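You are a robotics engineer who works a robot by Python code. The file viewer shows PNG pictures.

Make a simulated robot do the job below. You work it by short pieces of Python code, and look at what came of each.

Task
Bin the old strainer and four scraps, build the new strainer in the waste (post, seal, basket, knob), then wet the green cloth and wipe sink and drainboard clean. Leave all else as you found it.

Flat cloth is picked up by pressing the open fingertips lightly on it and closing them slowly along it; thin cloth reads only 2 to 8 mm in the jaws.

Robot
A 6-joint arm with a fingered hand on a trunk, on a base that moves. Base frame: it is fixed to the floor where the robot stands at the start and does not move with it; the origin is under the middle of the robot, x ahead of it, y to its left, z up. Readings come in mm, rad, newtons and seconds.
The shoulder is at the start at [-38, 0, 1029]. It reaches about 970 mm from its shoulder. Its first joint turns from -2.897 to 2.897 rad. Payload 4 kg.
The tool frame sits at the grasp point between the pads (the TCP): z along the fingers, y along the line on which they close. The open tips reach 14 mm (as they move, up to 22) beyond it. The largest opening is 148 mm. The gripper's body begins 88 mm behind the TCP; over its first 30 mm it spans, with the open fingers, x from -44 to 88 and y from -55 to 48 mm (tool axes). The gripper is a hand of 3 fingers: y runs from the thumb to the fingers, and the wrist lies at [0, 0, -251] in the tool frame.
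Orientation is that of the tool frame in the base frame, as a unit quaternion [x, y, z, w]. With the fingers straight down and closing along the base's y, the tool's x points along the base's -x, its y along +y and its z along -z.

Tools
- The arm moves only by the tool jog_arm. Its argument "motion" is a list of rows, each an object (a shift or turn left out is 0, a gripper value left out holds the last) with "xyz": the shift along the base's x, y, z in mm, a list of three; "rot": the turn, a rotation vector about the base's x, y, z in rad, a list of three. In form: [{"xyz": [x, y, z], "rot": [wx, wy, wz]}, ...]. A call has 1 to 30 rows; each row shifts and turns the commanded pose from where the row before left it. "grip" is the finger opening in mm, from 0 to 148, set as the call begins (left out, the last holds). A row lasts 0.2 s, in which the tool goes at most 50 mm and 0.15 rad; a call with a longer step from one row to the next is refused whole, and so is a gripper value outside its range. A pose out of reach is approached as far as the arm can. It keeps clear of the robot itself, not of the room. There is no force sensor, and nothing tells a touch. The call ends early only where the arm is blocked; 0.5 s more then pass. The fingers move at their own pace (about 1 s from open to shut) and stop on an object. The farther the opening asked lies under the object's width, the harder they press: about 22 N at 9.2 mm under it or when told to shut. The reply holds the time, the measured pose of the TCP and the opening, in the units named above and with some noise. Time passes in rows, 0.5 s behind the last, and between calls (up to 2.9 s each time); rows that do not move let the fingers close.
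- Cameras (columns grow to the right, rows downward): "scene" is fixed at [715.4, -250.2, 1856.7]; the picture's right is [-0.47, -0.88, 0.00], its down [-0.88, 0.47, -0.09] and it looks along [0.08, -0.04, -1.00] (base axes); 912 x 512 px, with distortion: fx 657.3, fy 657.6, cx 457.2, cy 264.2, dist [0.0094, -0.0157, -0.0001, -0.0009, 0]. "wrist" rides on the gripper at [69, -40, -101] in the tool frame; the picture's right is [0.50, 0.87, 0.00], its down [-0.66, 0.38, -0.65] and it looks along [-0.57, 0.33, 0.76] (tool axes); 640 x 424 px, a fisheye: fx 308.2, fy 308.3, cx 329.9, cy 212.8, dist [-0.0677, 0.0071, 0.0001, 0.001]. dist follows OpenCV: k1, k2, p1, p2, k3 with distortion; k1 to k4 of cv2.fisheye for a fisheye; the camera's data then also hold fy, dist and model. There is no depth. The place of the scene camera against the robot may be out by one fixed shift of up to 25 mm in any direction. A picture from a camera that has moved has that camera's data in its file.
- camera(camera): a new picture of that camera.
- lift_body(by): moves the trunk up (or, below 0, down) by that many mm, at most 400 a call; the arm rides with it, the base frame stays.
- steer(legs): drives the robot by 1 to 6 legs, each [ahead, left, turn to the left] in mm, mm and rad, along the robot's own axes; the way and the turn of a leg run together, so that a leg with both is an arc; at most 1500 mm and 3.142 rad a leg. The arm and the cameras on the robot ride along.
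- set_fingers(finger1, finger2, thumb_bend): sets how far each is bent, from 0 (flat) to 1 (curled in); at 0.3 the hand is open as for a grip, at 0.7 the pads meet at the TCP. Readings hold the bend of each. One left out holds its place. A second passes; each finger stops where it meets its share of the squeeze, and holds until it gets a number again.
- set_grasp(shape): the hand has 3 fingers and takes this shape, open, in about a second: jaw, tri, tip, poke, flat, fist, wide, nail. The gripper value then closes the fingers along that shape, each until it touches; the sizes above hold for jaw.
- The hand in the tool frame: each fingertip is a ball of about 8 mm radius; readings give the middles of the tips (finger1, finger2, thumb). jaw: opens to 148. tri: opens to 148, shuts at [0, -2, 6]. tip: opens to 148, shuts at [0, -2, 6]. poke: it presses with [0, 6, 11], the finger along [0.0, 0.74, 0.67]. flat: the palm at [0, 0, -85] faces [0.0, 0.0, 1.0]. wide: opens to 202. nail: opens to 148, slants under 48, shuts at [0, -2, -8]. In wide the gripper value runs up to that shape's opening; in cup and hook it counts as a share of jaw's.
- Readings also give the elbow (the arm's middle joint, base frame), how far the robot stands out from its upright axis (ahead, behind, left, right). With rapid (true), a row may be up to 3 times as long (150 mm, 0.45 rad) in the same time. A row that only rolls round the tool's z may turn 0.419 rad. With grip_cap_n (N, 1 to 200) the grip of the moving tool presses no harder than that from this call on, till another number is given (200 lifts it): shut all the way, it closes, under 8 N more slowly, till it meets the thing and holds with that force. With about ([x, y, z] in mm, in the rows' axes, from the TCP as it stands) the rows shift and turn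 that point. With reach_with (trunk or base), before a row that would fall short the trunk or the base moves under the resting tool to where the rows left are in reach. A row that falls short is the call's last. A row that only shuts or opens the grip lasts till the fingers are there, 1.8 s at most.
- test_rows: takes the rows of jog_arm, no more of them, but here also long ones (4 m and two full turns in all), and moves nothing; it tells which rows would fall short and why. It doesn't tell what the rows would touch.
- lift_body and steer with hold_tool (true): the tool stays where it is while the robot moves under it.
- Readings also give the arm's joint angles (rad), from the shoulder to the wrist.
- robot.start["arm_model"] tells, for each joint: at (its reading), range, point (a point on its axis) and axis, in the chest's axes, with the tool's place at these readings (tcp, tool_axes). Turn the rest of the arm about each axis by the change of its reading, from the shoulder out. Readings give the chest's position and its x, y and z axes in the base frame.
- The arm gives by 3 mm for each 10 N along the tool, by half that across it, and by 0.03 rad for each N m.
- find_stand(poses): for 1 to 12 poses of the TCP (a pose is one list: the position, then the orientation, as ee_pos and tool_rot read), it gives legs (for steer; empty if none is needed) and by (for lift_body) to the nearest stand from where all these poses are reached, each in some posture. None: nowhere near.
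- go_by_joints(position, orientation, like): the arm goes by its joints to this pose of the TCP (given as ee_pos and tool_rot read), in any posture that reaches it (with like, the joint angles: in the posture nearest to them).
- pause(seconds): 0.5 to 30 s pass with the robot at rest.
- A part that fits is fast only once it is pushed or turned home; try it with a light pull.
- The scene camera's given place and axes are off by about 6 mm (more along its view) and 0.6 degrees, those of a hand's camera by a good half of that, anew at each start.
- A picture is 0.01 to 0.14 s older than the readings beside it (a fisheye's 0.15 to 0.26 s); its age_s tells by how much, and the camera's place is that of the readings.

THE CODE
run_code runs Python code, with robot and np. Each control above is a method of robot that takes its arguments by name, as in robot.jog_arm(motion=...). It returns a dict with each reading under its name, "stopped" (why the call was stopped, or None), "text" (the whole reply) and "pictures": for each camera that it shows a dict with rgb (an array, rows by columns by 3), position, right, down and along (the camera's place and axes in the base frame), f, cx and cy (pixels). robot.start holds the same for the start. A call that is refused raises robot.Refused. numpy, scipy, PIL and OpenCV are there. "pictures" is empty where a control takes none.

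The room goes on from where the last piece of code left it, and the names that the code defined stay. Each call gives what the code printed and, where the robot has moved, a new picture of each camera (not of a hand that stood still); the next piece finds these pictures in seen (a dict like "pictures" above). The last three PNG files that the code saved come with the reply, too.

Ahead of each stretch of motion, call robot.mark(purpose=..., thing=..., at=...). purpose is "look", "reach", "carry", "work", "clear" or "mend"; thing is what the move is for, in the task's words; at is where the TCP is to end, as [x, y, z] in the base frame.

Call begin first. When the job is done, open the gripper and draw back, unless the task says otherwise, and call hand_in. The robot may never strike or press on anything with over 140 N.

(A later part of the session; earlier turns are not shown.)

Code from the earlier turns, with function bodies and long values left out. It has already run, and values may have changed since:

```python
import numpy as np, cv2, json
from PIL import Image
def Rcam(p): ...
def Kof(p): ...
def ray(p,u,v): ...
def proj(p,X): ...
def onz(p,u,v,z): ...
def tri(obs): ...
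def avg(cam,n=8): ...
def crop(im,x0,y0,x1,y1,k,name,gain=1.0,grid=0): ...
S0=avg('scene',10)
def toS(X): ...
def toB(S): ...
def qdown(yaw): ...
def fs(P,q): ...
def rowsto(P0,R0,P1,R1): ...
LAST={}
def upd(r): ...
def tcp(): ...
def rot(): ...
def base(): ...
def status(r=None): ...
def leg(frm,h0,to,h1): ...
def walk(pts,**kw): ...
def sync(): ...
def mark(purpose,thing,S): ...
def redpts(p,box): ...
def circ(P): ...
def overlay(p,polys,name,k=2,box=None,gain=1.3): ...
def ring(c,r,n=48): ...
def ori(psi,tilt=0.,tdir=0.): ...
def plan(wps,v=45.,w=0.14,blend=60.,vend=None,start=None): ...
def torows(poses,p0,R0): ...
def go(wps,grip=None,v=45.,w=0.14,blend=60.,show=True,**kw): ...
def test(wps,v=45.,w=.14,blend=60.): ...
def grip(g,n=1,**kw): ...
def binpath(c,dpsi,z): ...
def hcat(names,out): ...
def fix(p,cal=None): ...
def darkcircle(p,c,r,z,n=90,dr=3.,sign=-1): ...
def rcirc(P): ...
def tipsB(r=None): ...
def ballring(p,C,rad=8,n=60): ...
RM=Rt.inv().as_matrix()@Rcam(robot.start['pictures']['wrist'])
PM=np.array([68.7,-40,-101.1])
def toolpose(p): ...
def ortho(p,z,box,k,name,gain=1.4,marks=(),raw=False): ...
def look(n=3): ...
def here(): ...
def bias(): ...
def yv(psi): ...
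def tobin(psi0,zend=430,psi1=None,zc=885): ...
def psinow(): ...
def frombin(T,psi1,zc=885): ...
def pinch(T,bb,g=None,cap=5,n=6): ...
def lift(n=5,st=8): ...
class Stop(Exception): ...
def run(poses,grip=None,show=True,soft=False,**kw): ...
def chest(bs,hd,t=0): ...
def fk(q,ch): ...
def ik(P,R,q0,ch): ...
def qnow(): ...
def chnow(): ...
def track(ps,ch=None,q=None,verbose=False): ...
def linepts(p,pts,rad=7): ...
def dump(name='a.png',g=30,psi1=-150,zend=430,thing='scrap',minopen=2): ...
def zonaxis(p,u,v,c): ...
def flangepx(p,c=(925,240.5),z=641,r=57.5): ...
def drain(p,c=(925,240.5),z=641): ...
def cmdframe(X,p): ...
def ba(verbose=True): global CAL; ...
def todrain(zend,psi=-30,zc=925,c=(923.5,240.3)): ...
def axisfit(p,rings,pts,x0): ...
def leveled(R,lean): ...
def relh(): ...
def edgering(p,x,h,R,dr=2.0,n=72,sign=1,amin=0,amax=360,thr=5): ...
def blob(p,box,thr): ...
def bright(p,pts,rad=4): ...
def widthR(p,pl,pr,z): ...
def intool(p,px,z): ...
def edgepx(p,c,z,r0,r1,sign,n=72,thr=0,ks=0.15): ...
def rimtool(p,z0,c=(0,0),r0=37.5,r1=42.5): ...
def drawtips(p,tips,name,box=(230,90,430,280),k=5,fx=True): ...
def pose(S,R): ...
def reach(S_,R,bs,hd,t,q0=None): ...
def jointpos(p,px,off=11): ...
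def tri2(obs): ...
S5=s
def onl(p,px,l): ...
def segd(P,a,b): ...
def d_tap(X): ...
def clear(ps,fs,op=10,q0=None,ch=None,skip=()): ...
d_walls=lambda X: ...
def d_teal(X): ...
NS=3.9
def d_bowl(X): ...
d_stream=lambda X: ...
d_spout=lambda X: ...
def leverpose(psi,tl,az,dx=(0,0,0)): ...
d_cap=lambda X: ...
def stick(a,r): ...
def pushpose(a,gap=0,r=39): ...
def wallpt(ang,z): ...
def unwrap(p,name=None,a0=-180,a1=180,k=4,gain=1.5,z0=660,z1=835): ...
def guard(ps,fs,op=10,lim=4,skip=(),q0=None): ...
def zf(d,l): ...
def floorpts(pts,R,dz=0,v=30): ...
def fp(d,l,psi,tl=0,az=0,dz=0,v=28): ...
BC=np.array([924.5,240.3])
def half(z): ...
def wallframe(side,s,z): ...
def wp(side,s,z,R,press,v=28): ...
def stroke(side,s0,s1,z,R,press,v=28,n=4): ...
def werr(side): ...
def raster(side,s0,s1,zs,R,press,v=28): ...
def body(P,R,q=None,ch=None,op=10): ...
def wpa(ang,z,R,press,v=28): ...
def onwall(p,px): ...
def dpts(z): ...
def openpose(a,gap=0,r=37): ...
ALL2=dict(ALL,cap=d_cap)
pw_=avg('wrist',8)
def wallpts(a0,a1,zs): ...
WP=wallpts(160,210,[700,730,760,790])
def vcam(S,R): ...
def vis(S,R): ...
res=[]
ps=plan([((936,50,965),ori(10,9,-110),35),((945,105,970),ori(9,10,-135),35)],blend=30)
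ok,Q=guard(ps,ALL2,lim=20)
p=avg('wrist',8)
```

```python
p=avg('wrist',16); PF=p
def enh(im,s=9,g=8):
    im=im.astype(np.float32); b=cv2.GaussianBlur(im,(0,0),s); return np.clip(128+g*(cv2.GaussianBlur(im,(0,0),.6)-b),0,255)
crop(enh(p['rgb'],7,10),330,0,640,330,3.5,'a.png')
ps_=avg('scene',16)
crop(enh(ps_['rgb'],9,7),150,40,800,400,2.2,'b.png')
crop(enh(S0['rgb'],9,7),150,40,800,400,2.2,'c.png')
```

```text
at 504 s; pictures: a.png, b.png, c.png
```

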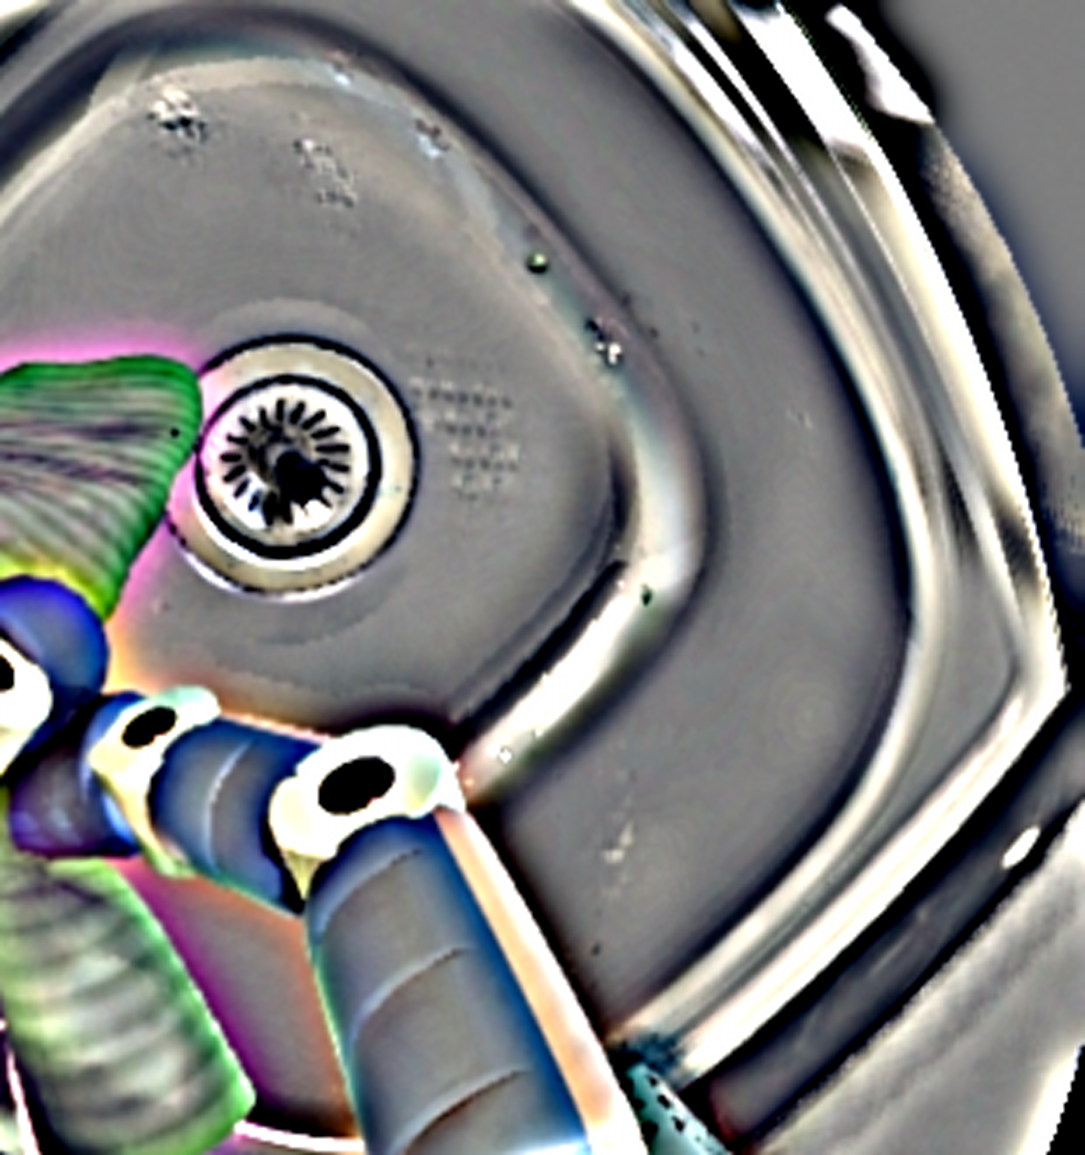

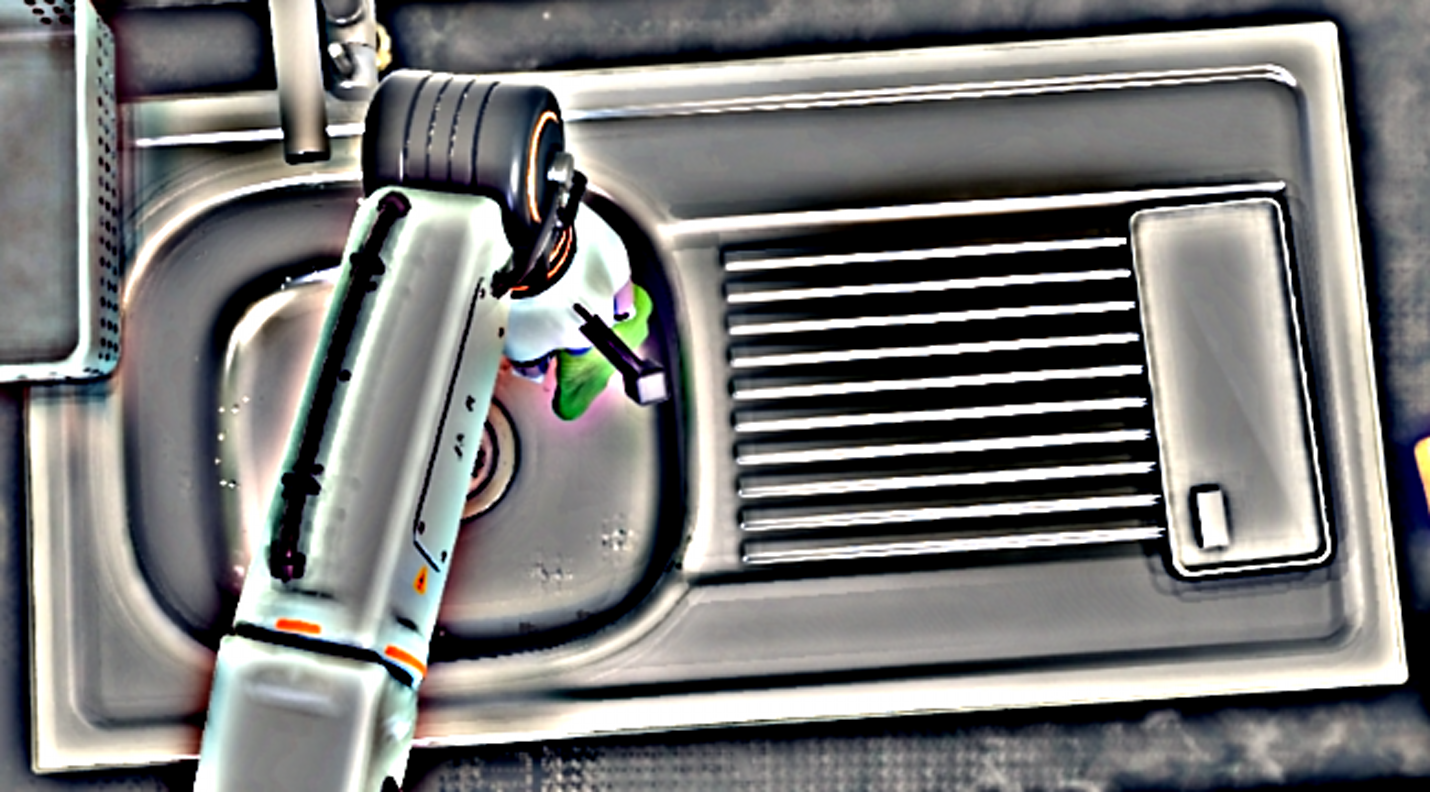

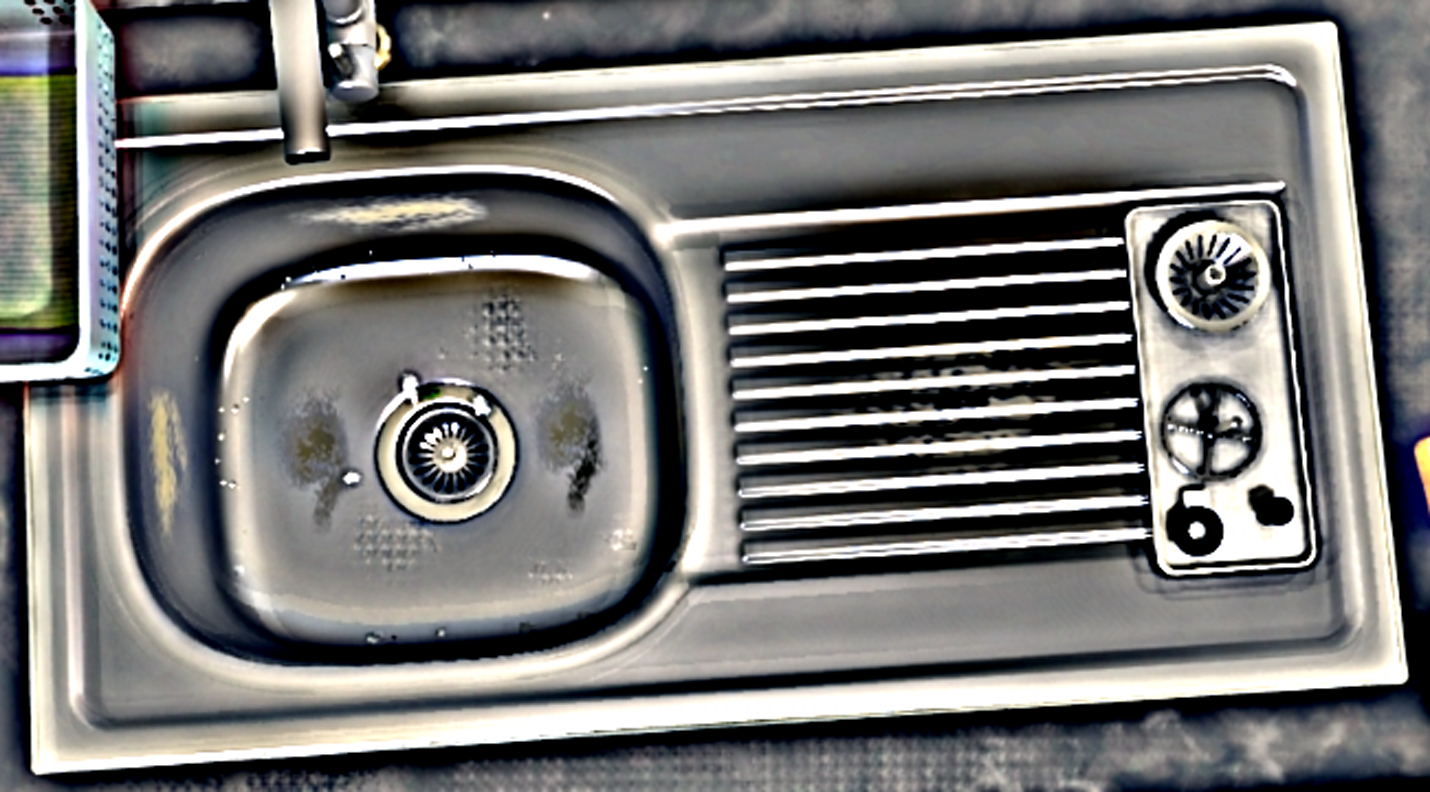

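```python
crop(ps_['rgb'],370,140,480,250,9,'a.png',gain=1.5,grid=10)
crop(p['rgb'],220,80,420,350,4,'b.png',gain=1.5,grid=20)
im=ortho(ps_,826,(770,1060,-300,30),3,None,raw=True)
r=im-np.median(im,axis=1,keepdims=True); r=r-np.median(r,axis=0,keepdims=True)
im0=ortho(S0,826,(770,1060,-300,30),3,None,raw=True); r0=im0-np.median(im0,axis=1,keepdims=True); r0=r0-np.median(r0,axis=0,keepdims=True)
Image.fromarray(np.clip(128+5*np.hstack([r0,r]),0,255).astype(np.uint8)).save('c.png')
```

```text
at 504 s; pictures: a.png, b.png, c.png
```

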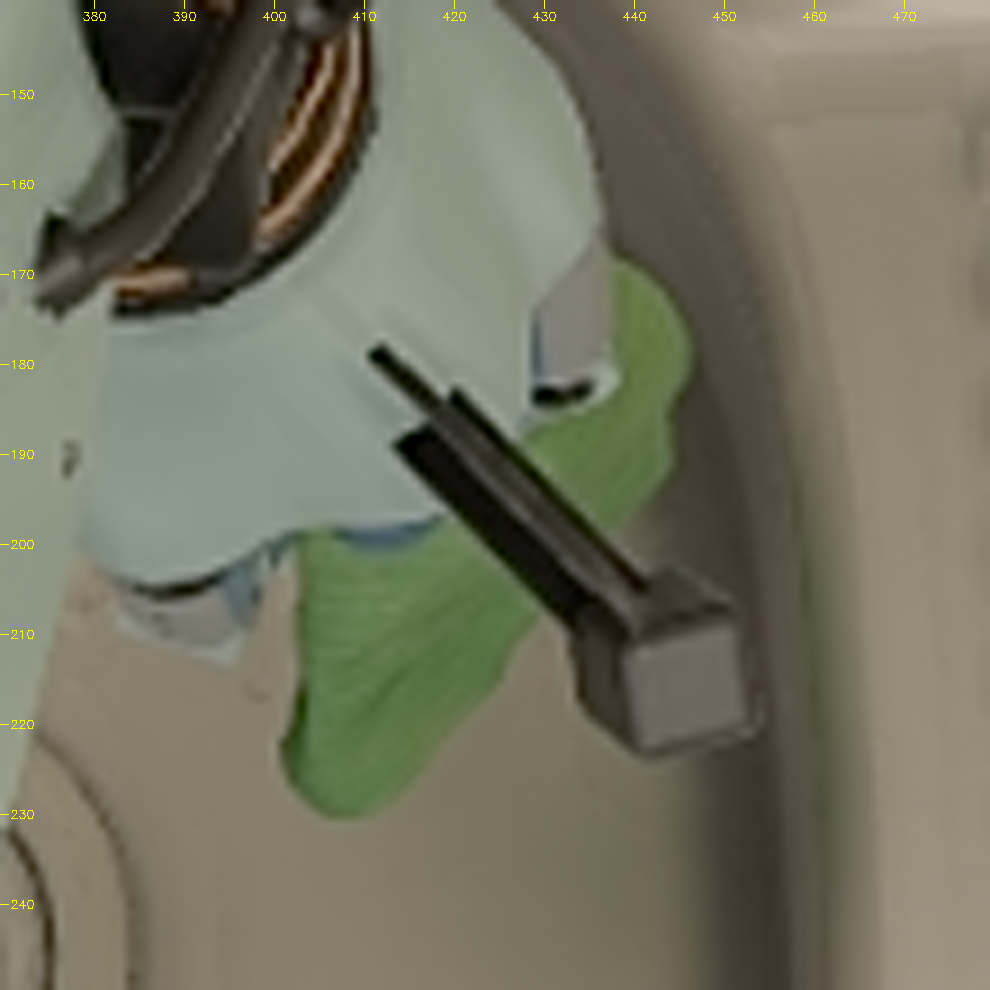

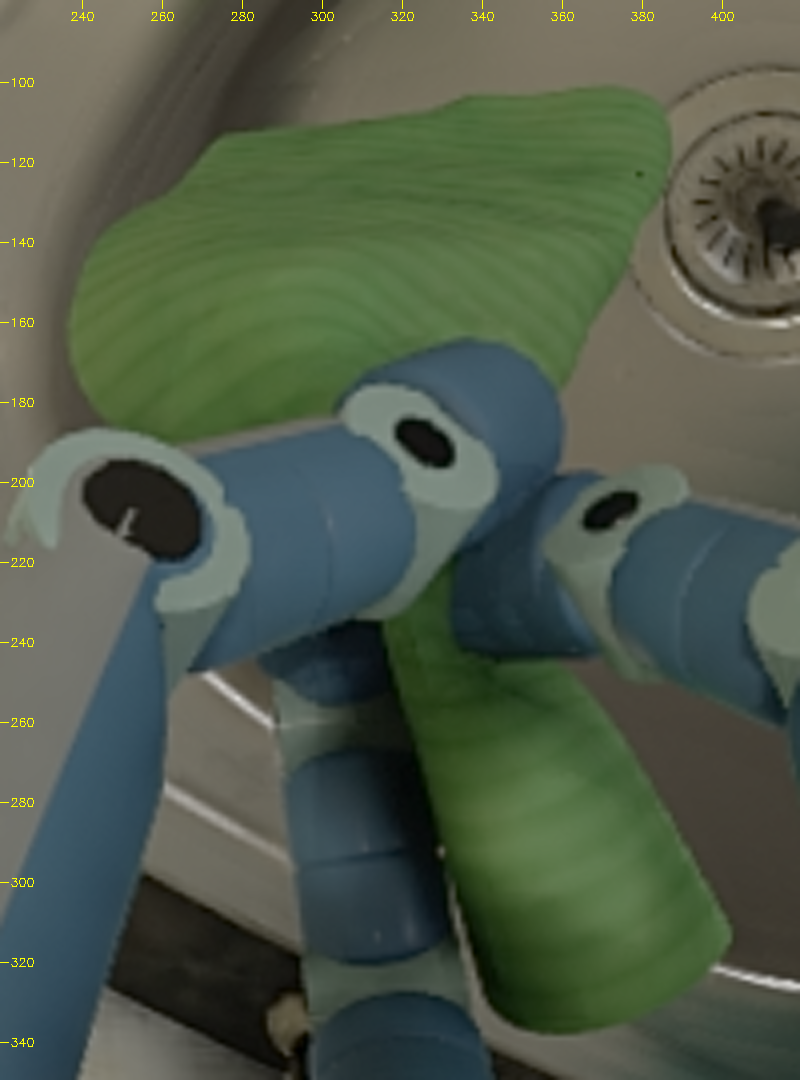

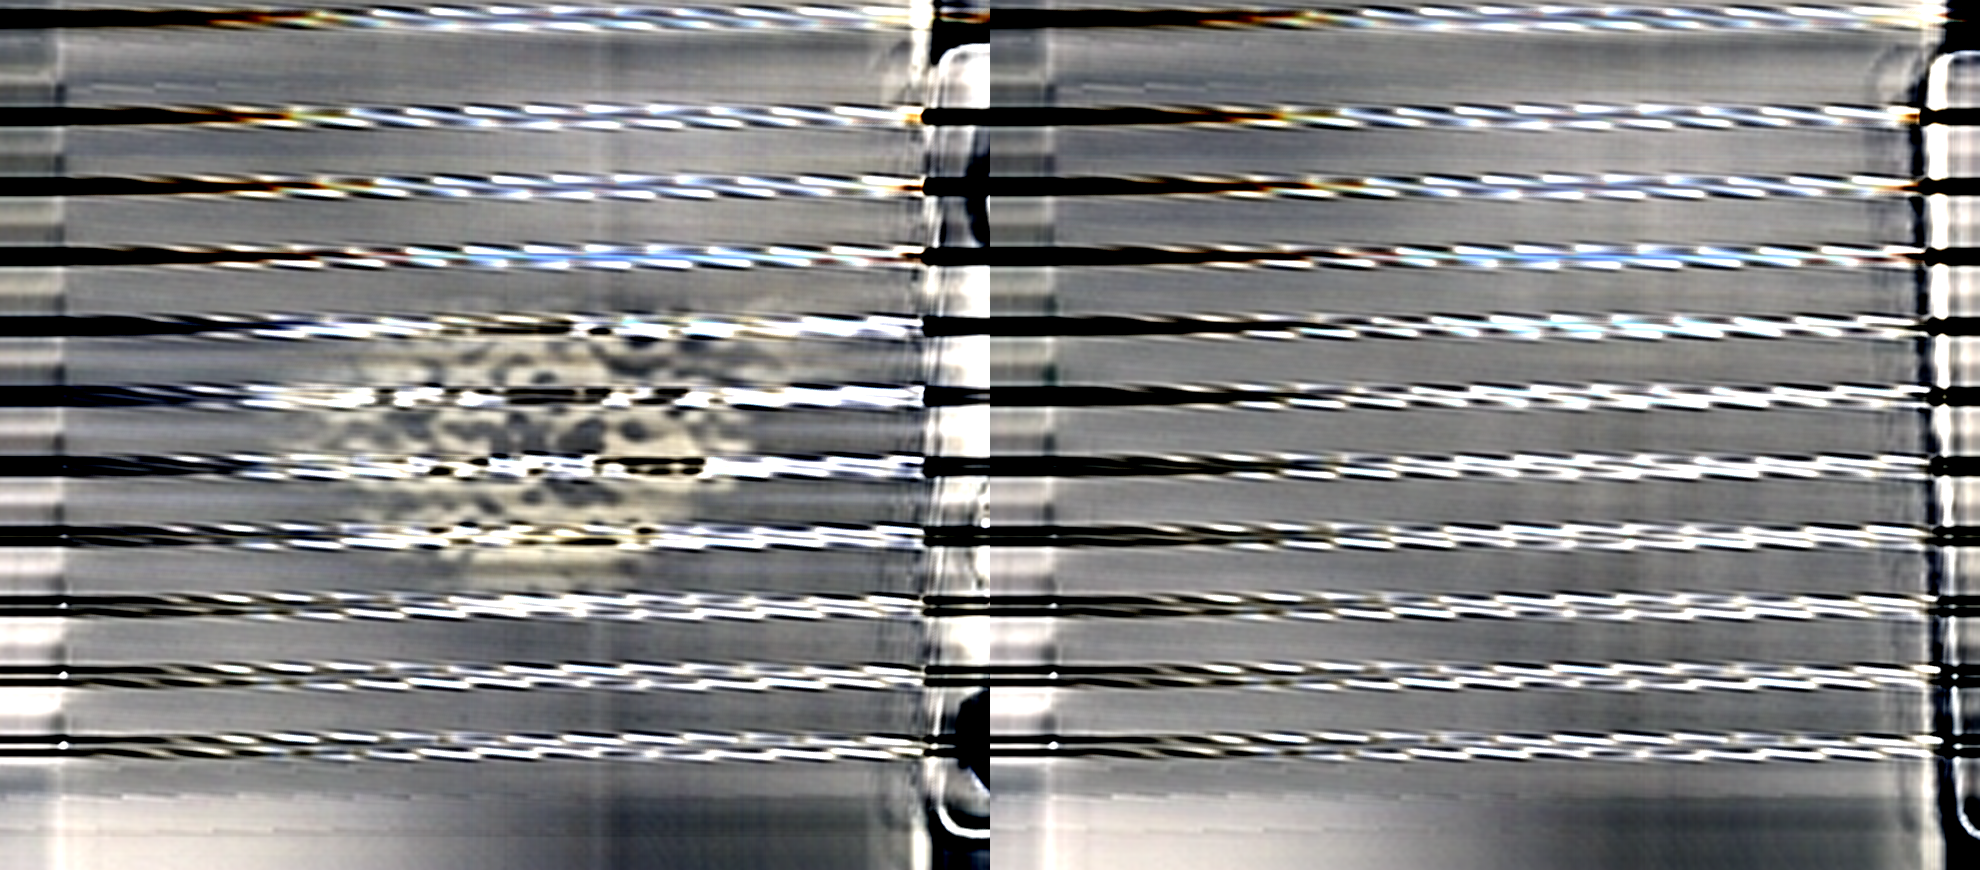

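```python
T=toS(tcp())
for a,b in [((378,108),(408,227)),((243,158),(443,178)),((276,116),(442,191))]:
    X,e=tri2([(p,a),(ps_,b)]); print(X,X-T,e)
print(ALL2.keys()); 
```

```text
[916.7 123.1 858.2] [ -29.6   16.5 -111.1] [2.2, 2.2]
[971.5  67.2 940.7] [ 25.2 -39.5 -28.6] [0.4, 0.4]
[974.3  68.1 836.6] [  28.   -38.6 -132.7] [1.5, 1.5]
dict_keys(['spout', 'teal', 'bowl', 'walls', 'cap'])
at 504 s; pictures: none, as the robot has not moved
```

```python
def d_hollow(X):
    out=[]
    for x in np.atleast_2d(X):
        f=np.clip((x[2]-840)/85,0,1)
        lo=np.array([985+(966-985)*f,438+(431-438)*f]); hi=np.array([1200+(1220-1200)*f,572+(587-572)*f])
        dw=min((x[:2]-lo).min(),(hi-x[:2]).min())
        if dw<0: out.append(d_teal(x[None])[0])
        elif x[2]>927: out.append(np.hypot(dw,x[2]-927))
        else: out.append(dw)
    return np.array(out)
BASK={'spout':d_spout,'hollow':d_hollow,'walls':d_walls,'cap':d_cap}
W1=[((920,230,1030),ori(-8,8,-30),48),((918,370,1072),ori(-28,16,10),48),((1010,492,1085),ori(-35,22,15),45),((1085,504,1062),ori(-32,27,18),35),((1100,505,1020),ori(-30,25,18),25)]
p1=plan(W1,blend=70); ok,Q=guard(p1,BASK,lim=10); print(ok)
W2=[((1112,505,965),ori(-30,22,18),22),((1066,505,876),ori(-30,9,18),20)]
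p2=plan(W2,blend=30,start=p1[-1]); ok,Q2=guard(p2,BASK,lim=4,q0=Q[-1]); print(ok)
p3=plan([((1060,505,975),ori(-30,13,18),30)],start=p2[-1]); ok,Q3=guard([p2[-1]]+p3,BASK,op=66,lim=4,q0=Q2[-1]); print(ok)
for psi in (-60,-45,-30,-15,0):
    guard([(toB([1066,505,876]),ori(psi,9,18))],BASK,op=66,q0=Q2[-1])
```

```text
rows 15 err 0.0 margin [2.52, 1.34, 0.69, 2.77, 0.66, 1.12] step [0.08, 0.12, 0.14, 0.03, 0.09, 0.18] min|q5| 1.02 {'spout': (53, 'f2pip', 2), 'hollow': (95, 'thtip', 14), 'walls': (48, 'f1pip', 13), 'cap': (201, 'f2dip', 0)}
True
rows 9 err 0.0 margin [2.55, 1.13, 0.61, 2.8, 0.8, 2.26] step [0.0, 0.04, 0.03, 0.0, 0.03, 0.0] min|q5| 1.08 {'spout': (172, 'wrist', 8), 'hollow': (17, 'cam', 8), 'walls': (39, 'wrist', 8), 'cap': (208, 'thpip', 5)}
True
rows 6 err 0.0 margin [2.54, 1.13, 0.63, 2.8, 0.75, 2.28] step [0.0, 0.04, 0.02, 0.0, 0.02, 0.0] min|q5| 1.21 {'spout': (172, 'wrist', 0), 'hollow': (11, 'thpip', 0), 'walls': (35, 'f1pip', 0), 'cap': (206, 'thpip', 0)}
True
rows 1 err 0.0 margin [2.55, 1.13, 0.63, 2.8, 0.8, 2.8] step [0.0, 0.0, 0.0, 0.0, 0.0, 0.52] min|q5| 1.21 {'spout': (172, 'wrist', 0), 'hollow': (16, 'f1pip', 0), 'walls': (28, 'f1pip', 0), 'cap': (199, 'f2pip', 0)}
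rows 1 err 0.0 margin [2.55, 1.13, 0.63, 2.8, 0.8, 2.54] step [0.0, 0.0, 0.0, 0.0, 0.0, 0.26] min|q5| 1.21 {'spout': (172, 'wrist', 0), 'hollow': (17, 'f1pip', 0), 'walls': (30, 'f1pip', 0), 'cap': (211, 'f2pip', 0)}
rows 1 err 0.0 margin [2.55, 1.13, 0.63, 2.8, 0.8, 2.28] step [0.0, 0.0, 0.0, 0.0, 0.0, 0.0] min|q5| 1.21 {'spout': (172, 'wrist', 0), 'hollow': (11, 'thpip', 0), 'walls': (35, 'f1pip', 0), 'cap': (206, 'thpip', 0)}
rows 1 err 0.0 margin [2.55, 1.13, 0.63, 2.8, 0.8, 2.02] step [0.0, 0.0, 0.0, 0.0, 0.0, 0.26] min|q5| 1.21 {'spout': (172, 'wrist', 0), 'hollow': (6, 'thpip', 0), 'walls': (39, 'wrist', 0), 'cap': (195, 'thpip', 0)}
rows 1 err 0.0 margin [2.55, 1.13, 0.63, 2.8, 0.8, 1.76] step [0.0, 0.0, 0.0, 0.0, 0.0, 0.52] min|q5| 1.21 {'spout': (172, 'wrist', 0), 'hollow': (4, 'thpip', 0), 'walls': (39, 'wrist', 0), 'cap': (187, 'thpip', 0)}
at 504 s; pictures: none, as the robot has not moved
```

```python
mark('carry','green cloth',(1100,506,1015))
W1=[((920,230,1030),ori(-10,8,-30),45),((918,370,1072),ori(-30,16,10),45),((1010,492,1087),ori(-38,22,15),42),((1085,505,1065),ori(-38,27,18),32),((1100,506,1015),ori(-38,25,18),24)]
p1=plan(W1,blend=70); ok,Q=guard(p1,BASK,lim=10)
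if ok: run(p1)
print(LAST['fingertips'])
```

```text
rows 16 err 0.0 margin [2.52, 1.34, 0.71, 2.76, 0.66, 1.12] step [0.08, 0.11, 0.14, 0.03, 0.09, 0.18] min|q5| 1.02 {'spout': (53, 'f2pip', 2), 'hollow': (92, 'thtip', 15), 'walls': (45, 'f1pip', 15), 'cap': (201, 'f2pip', 0)}
t 508.2 stop None tcpS [1100.5  505.5 1012.3] psi -35.3 zaxis [ 401.  133. -906.] open 0.2 baseS [399.6 280.4] h 0.4 q [-0.309, 0.728, 0.0, 0.742, -0.056, 1.058, -0.595]
   err [ 0.5 -0.5 -2.7] rows 16
[[-14.1, 13.8, -3.1], [-17.3, -5.8, -0.6], [0.6, 5.2, 2.9]]
at 508 s; pictures: scene, wrist
```

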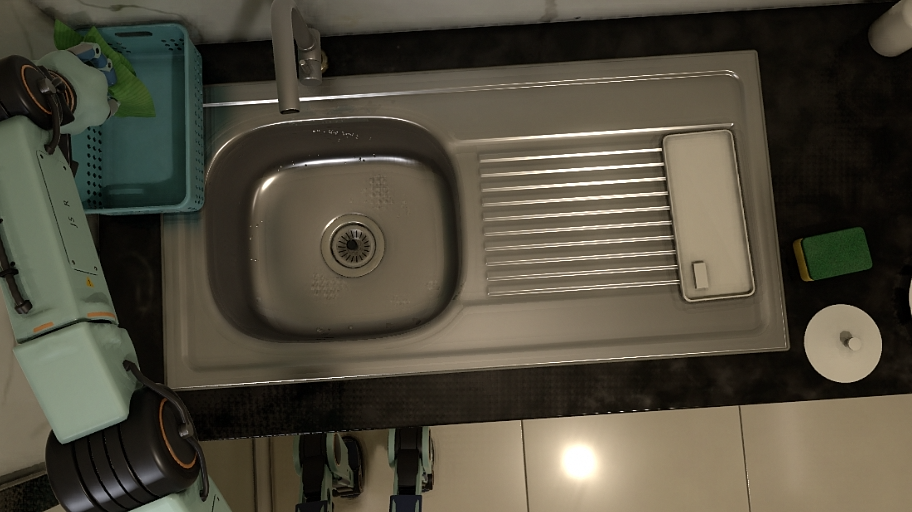

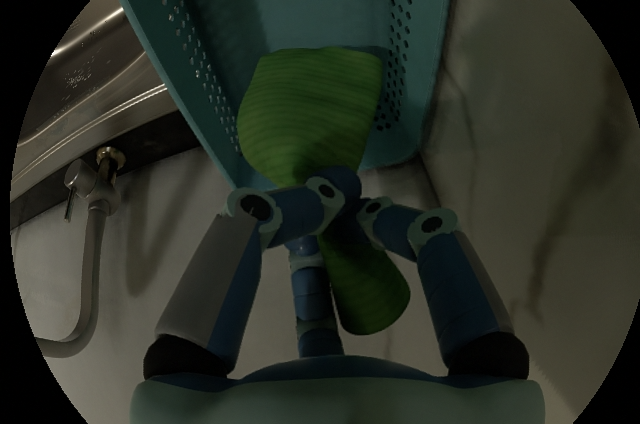

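```python
ps_=avg('scene',16); S9=ps_
crop(enh(ps_['rgb'],7,8),190,100,480,360,4.5,'a.png')
crop(ps_['rgb'],190,100,480,360,4.5,'b.png',gain=1.5)
pw_=avg('wrist',6)
T=toS(tcp())
for a,b in [((268,54),(155,115)),((381,55),(116,116))]:
    X,e=tri2([(pw_,a),(ps_,b)]); print(X,X-T,e)
crop(ps_['rgb'],30,0,230,230,5,'c.png',gain=1.5,grid=20)
```

```text
[1104.6  483.7  891.7] [   4.1  -21.8 -120.6] [1.0, 1.0]
[1109.1  548.3  901.6] [   8.7   42.8 -110.7] [12.8, 12.8]
at 510 s; pictures: a.png, b.png, c.png
```

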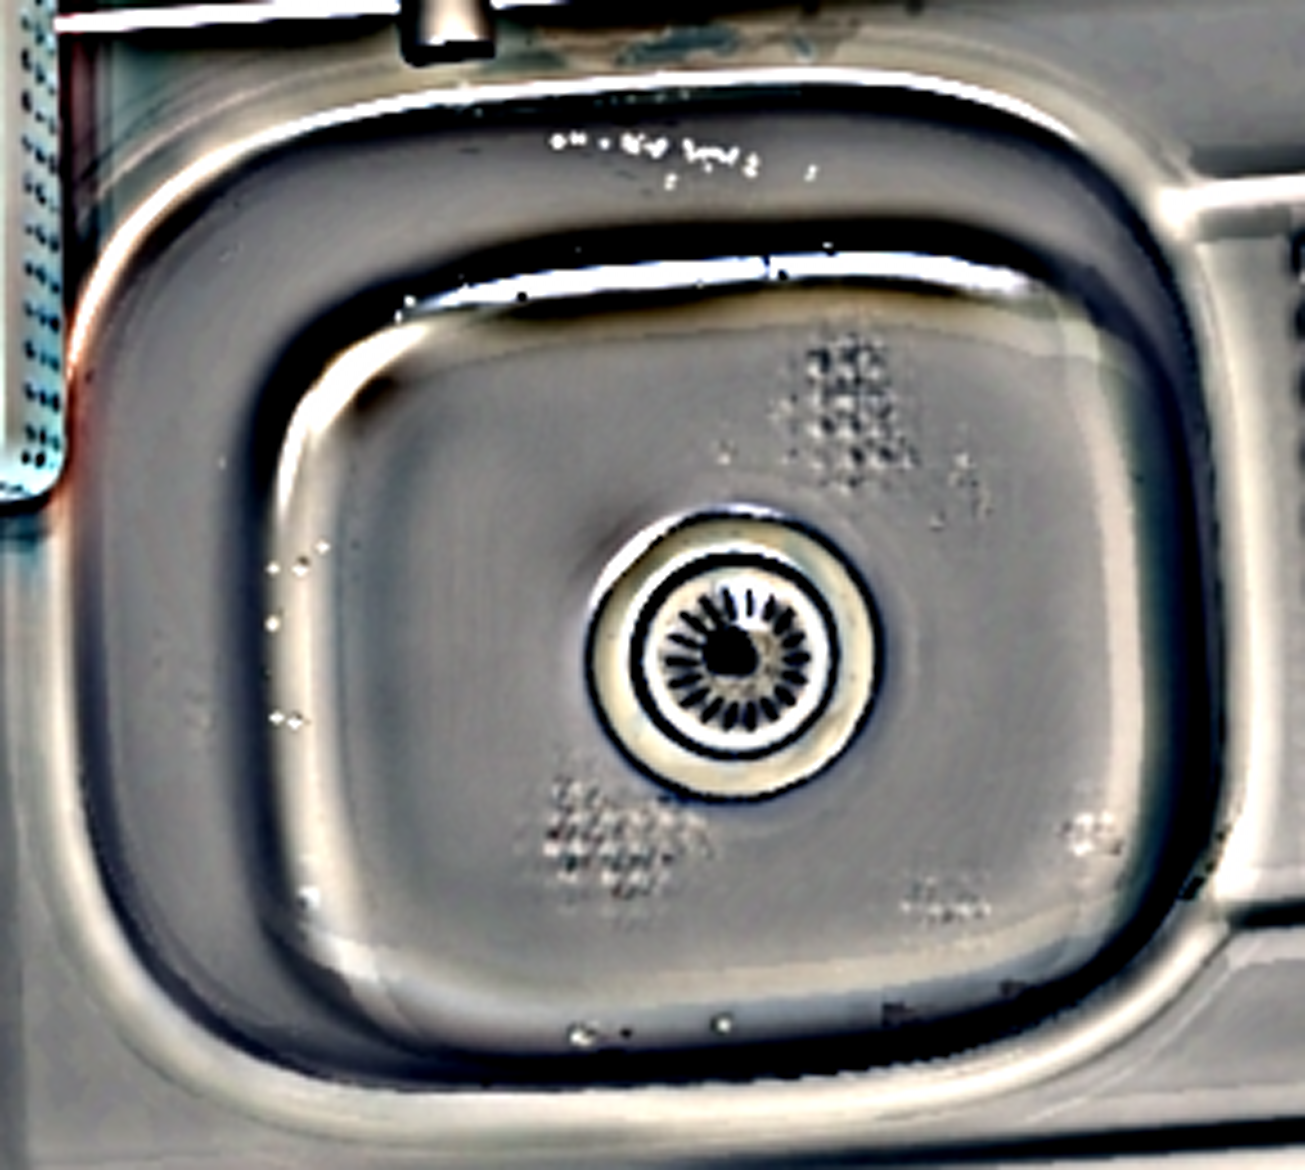

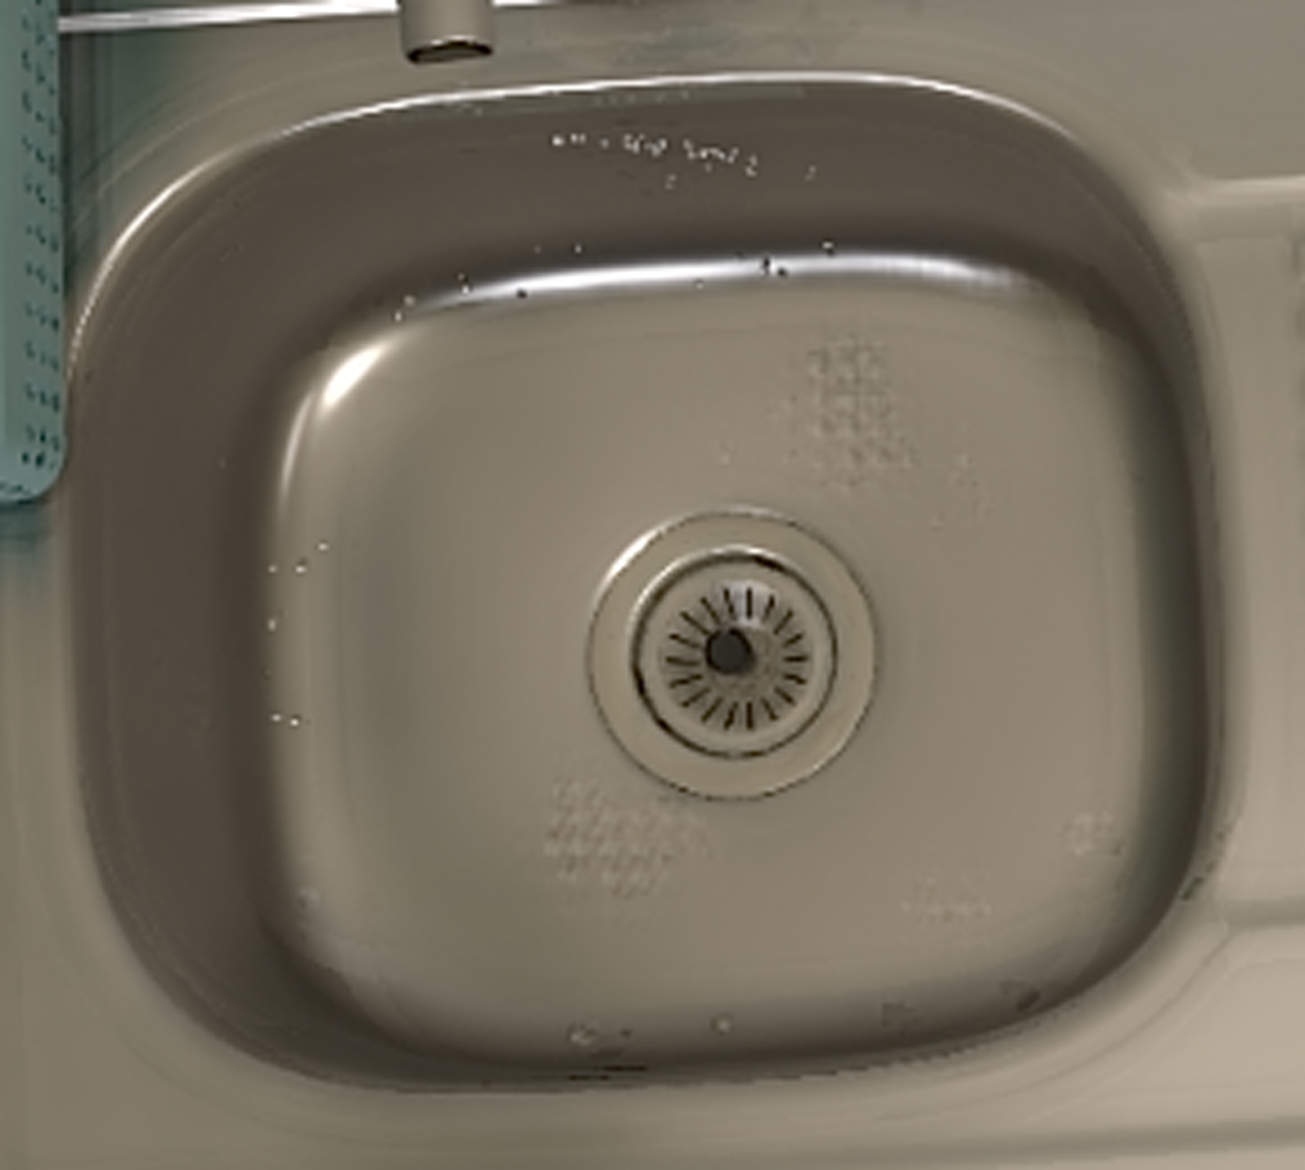

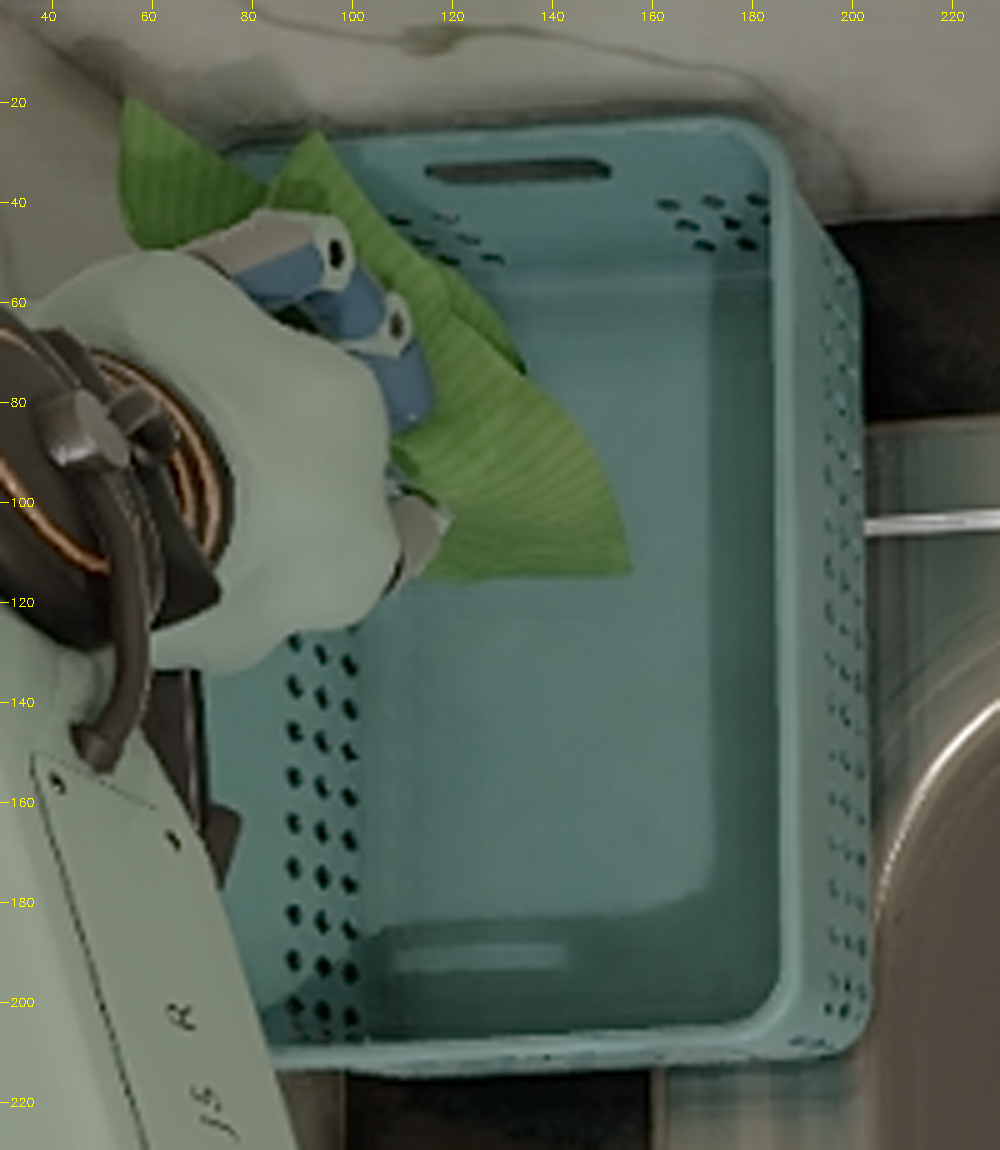

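```python
ref=S5['rgb'].astype(np.float32); cur=S9['rgb']
m=(slice(60,120),slice(520,700)); g=ref[m].mean((0,1))/cur[m].mean((0,1)); print(g)
dd=cv2.GaussianBlur(cur*g-ref,(0,0),.7)
crop(np.clip(128+8*dd,0,255),170,0,500,200,4,'a.png')
a=np.vstack([S0['rgb'][20:150,230:450].astype(np.float32),cur[20:150,230:450]])
crop(a,0,0,220,260,5,'b.png',gain=1.4)
crop(pw_['rgb'],10,0,210,240,5,'c.png',gain=2.0)
```

```text
[1. 1. 1.]
at 510 s; pictures: a.png, b.png, c.png
```

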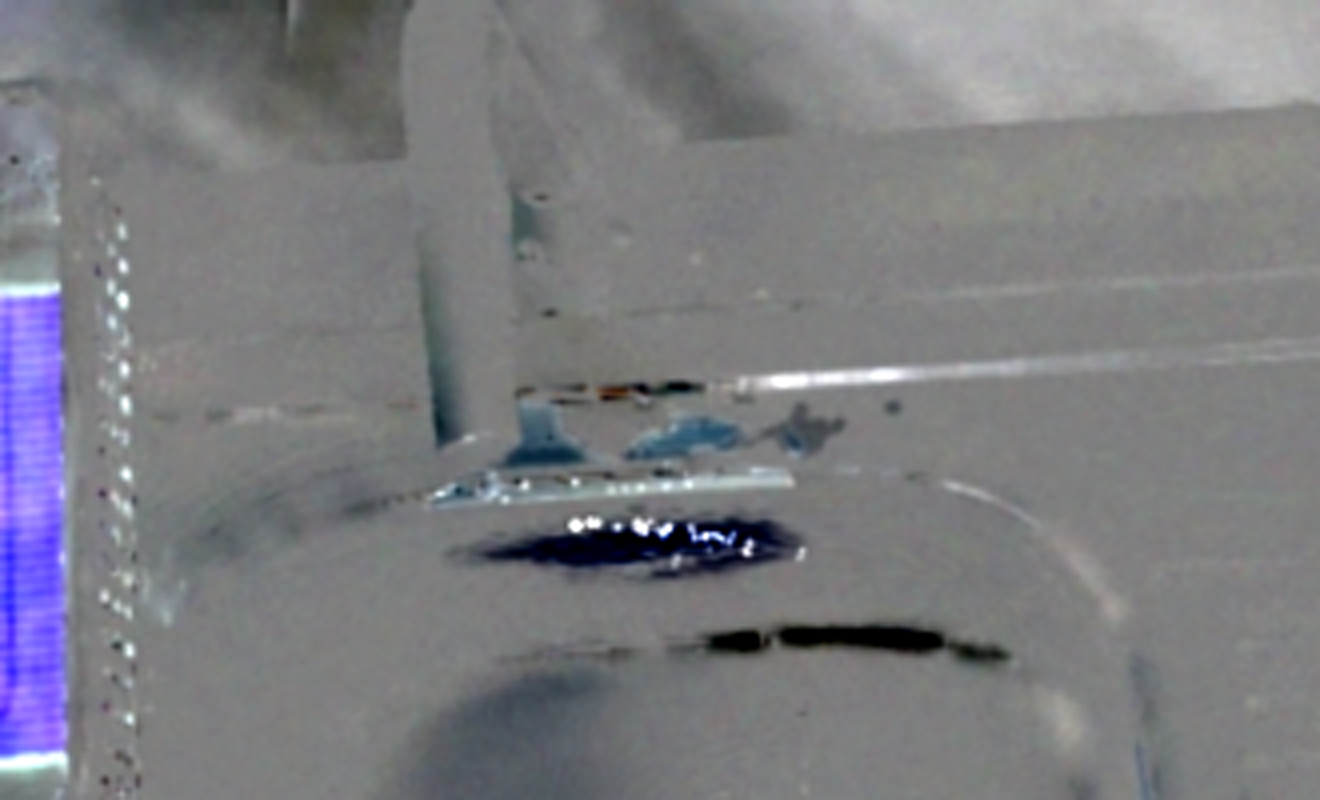

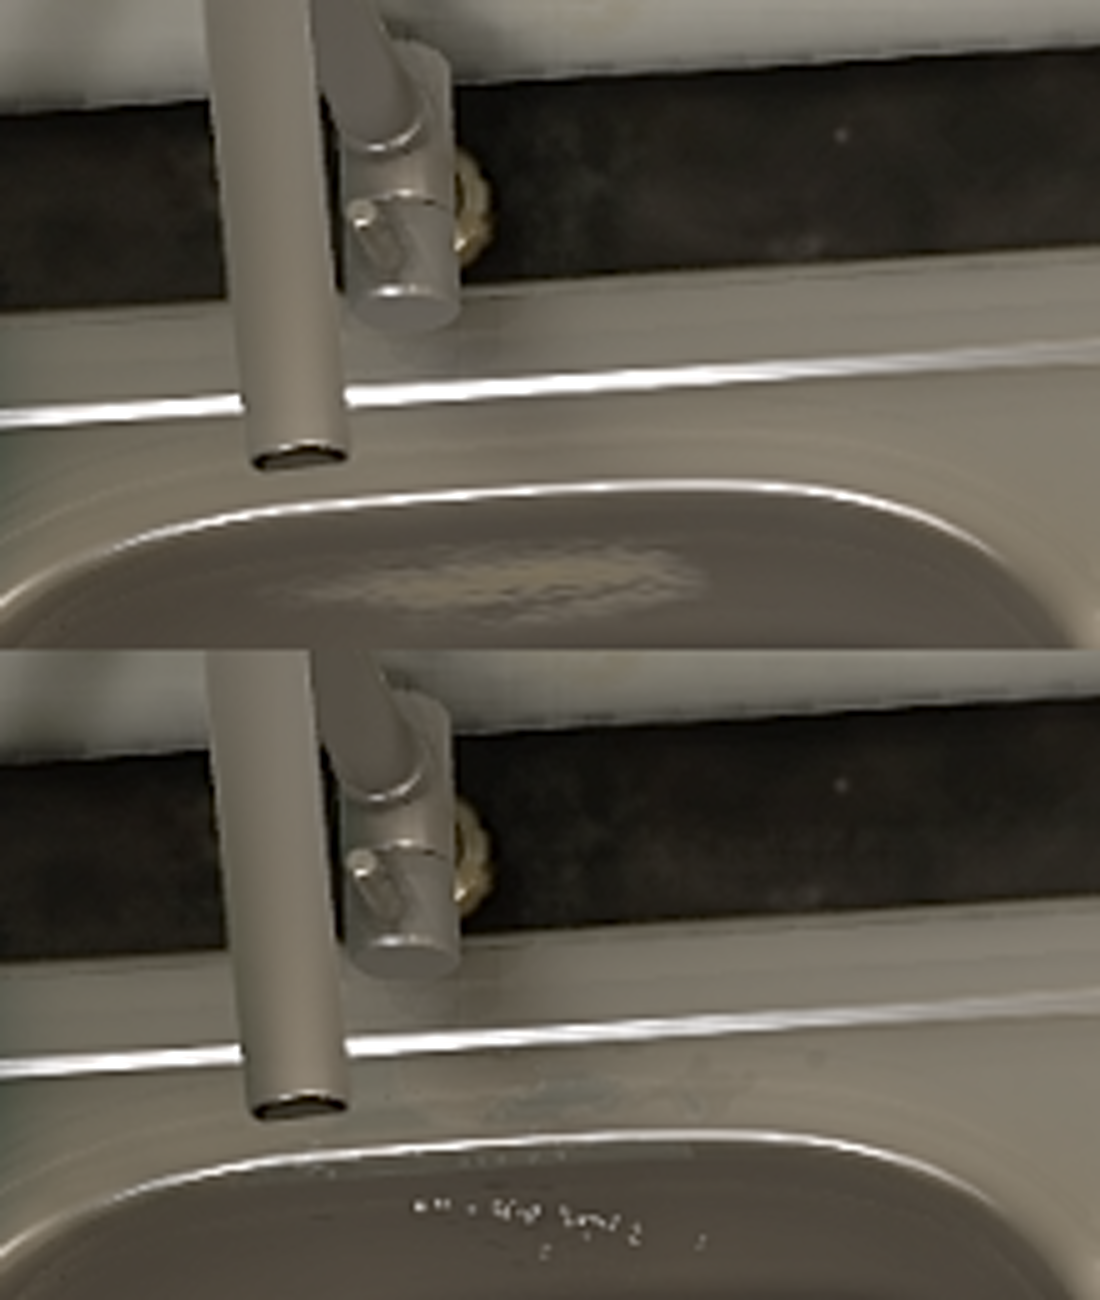

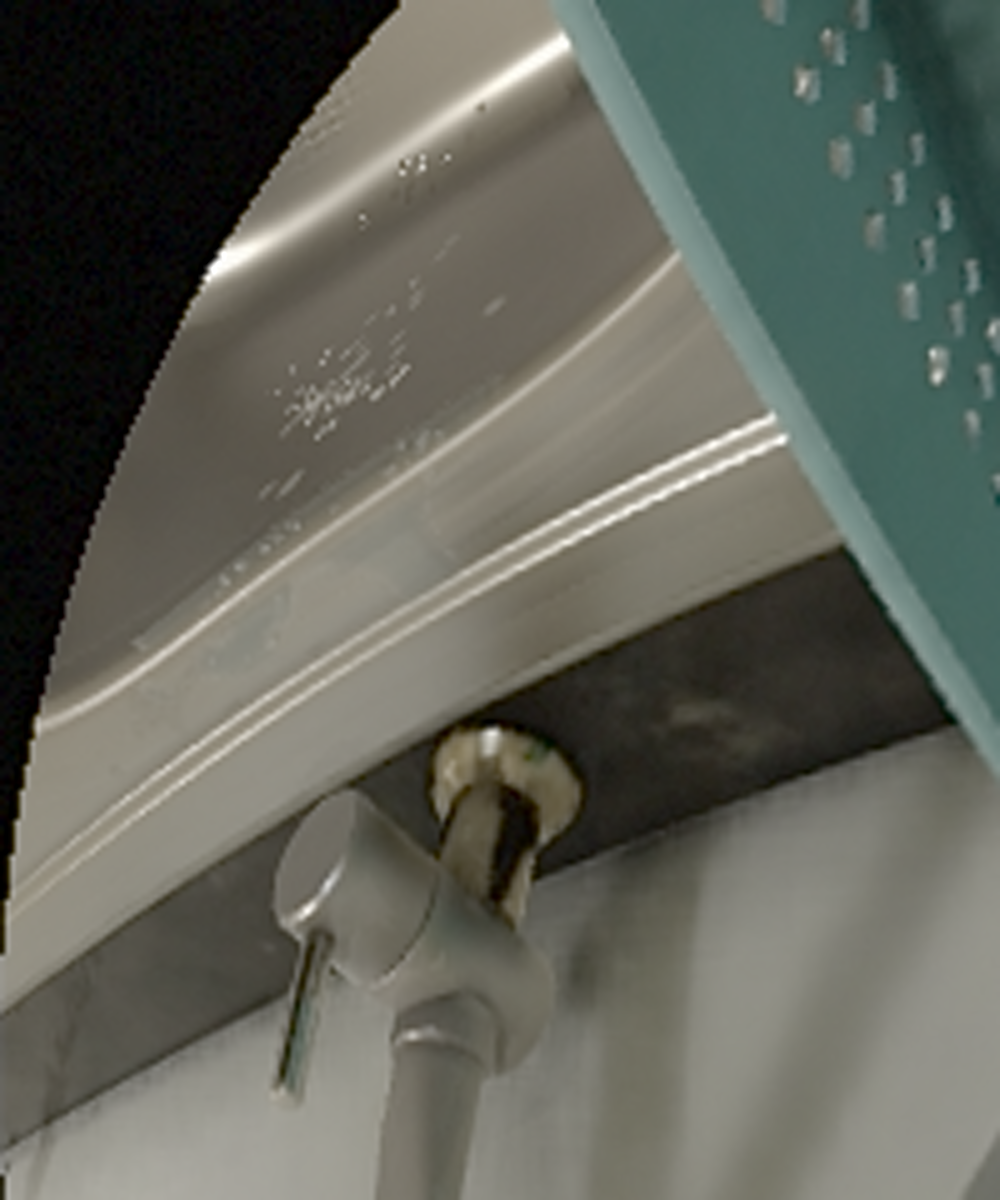

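```python
mark('carry','green cloth',(1060,505,878))
W2=[((1126,504,960),ori(-38,24,18),22),((1060,505,878),ori(-38,8,18),18)]
p2=plan(W2,blend=25); ok,Q2=guard(p2,BASK,lim=8)
if ok: run(p2)
print(LAST['fingertips'])
```

```text
rows 10 err 0.0 margin [2.55, 1.14, 0.58, 2.8, 0.79, 2.39] step [0.01, 0.05, 0.05, 0.0, 0.03, 0.01] min|q5| 1.06 {'spout': (174, 'wrist', 7), 'hollow': (23, 'cam', 9), 'walls': (38, 'wrist', 9), 'cap': (209, 'thpip', 4)}
t 512.3 stop None tcpS [1059.9  508.1  876.7] psi -37.8 zaxis [ 132.   44. -990.] open 0.2 baseS [399.6 280.4] h 0.4 q [-0.319, 0.93, 0.0, 0.674, -0.059, 1.22, -0.574]
   err [-0.1  3.1 -1.3] rows 10
[[-13.6, 12.1, -3.0], [-16.7, -5.7, -1.5], [-0.4, 5.9, 2.5]]
at 512 s; pictures: scene, wrist
```

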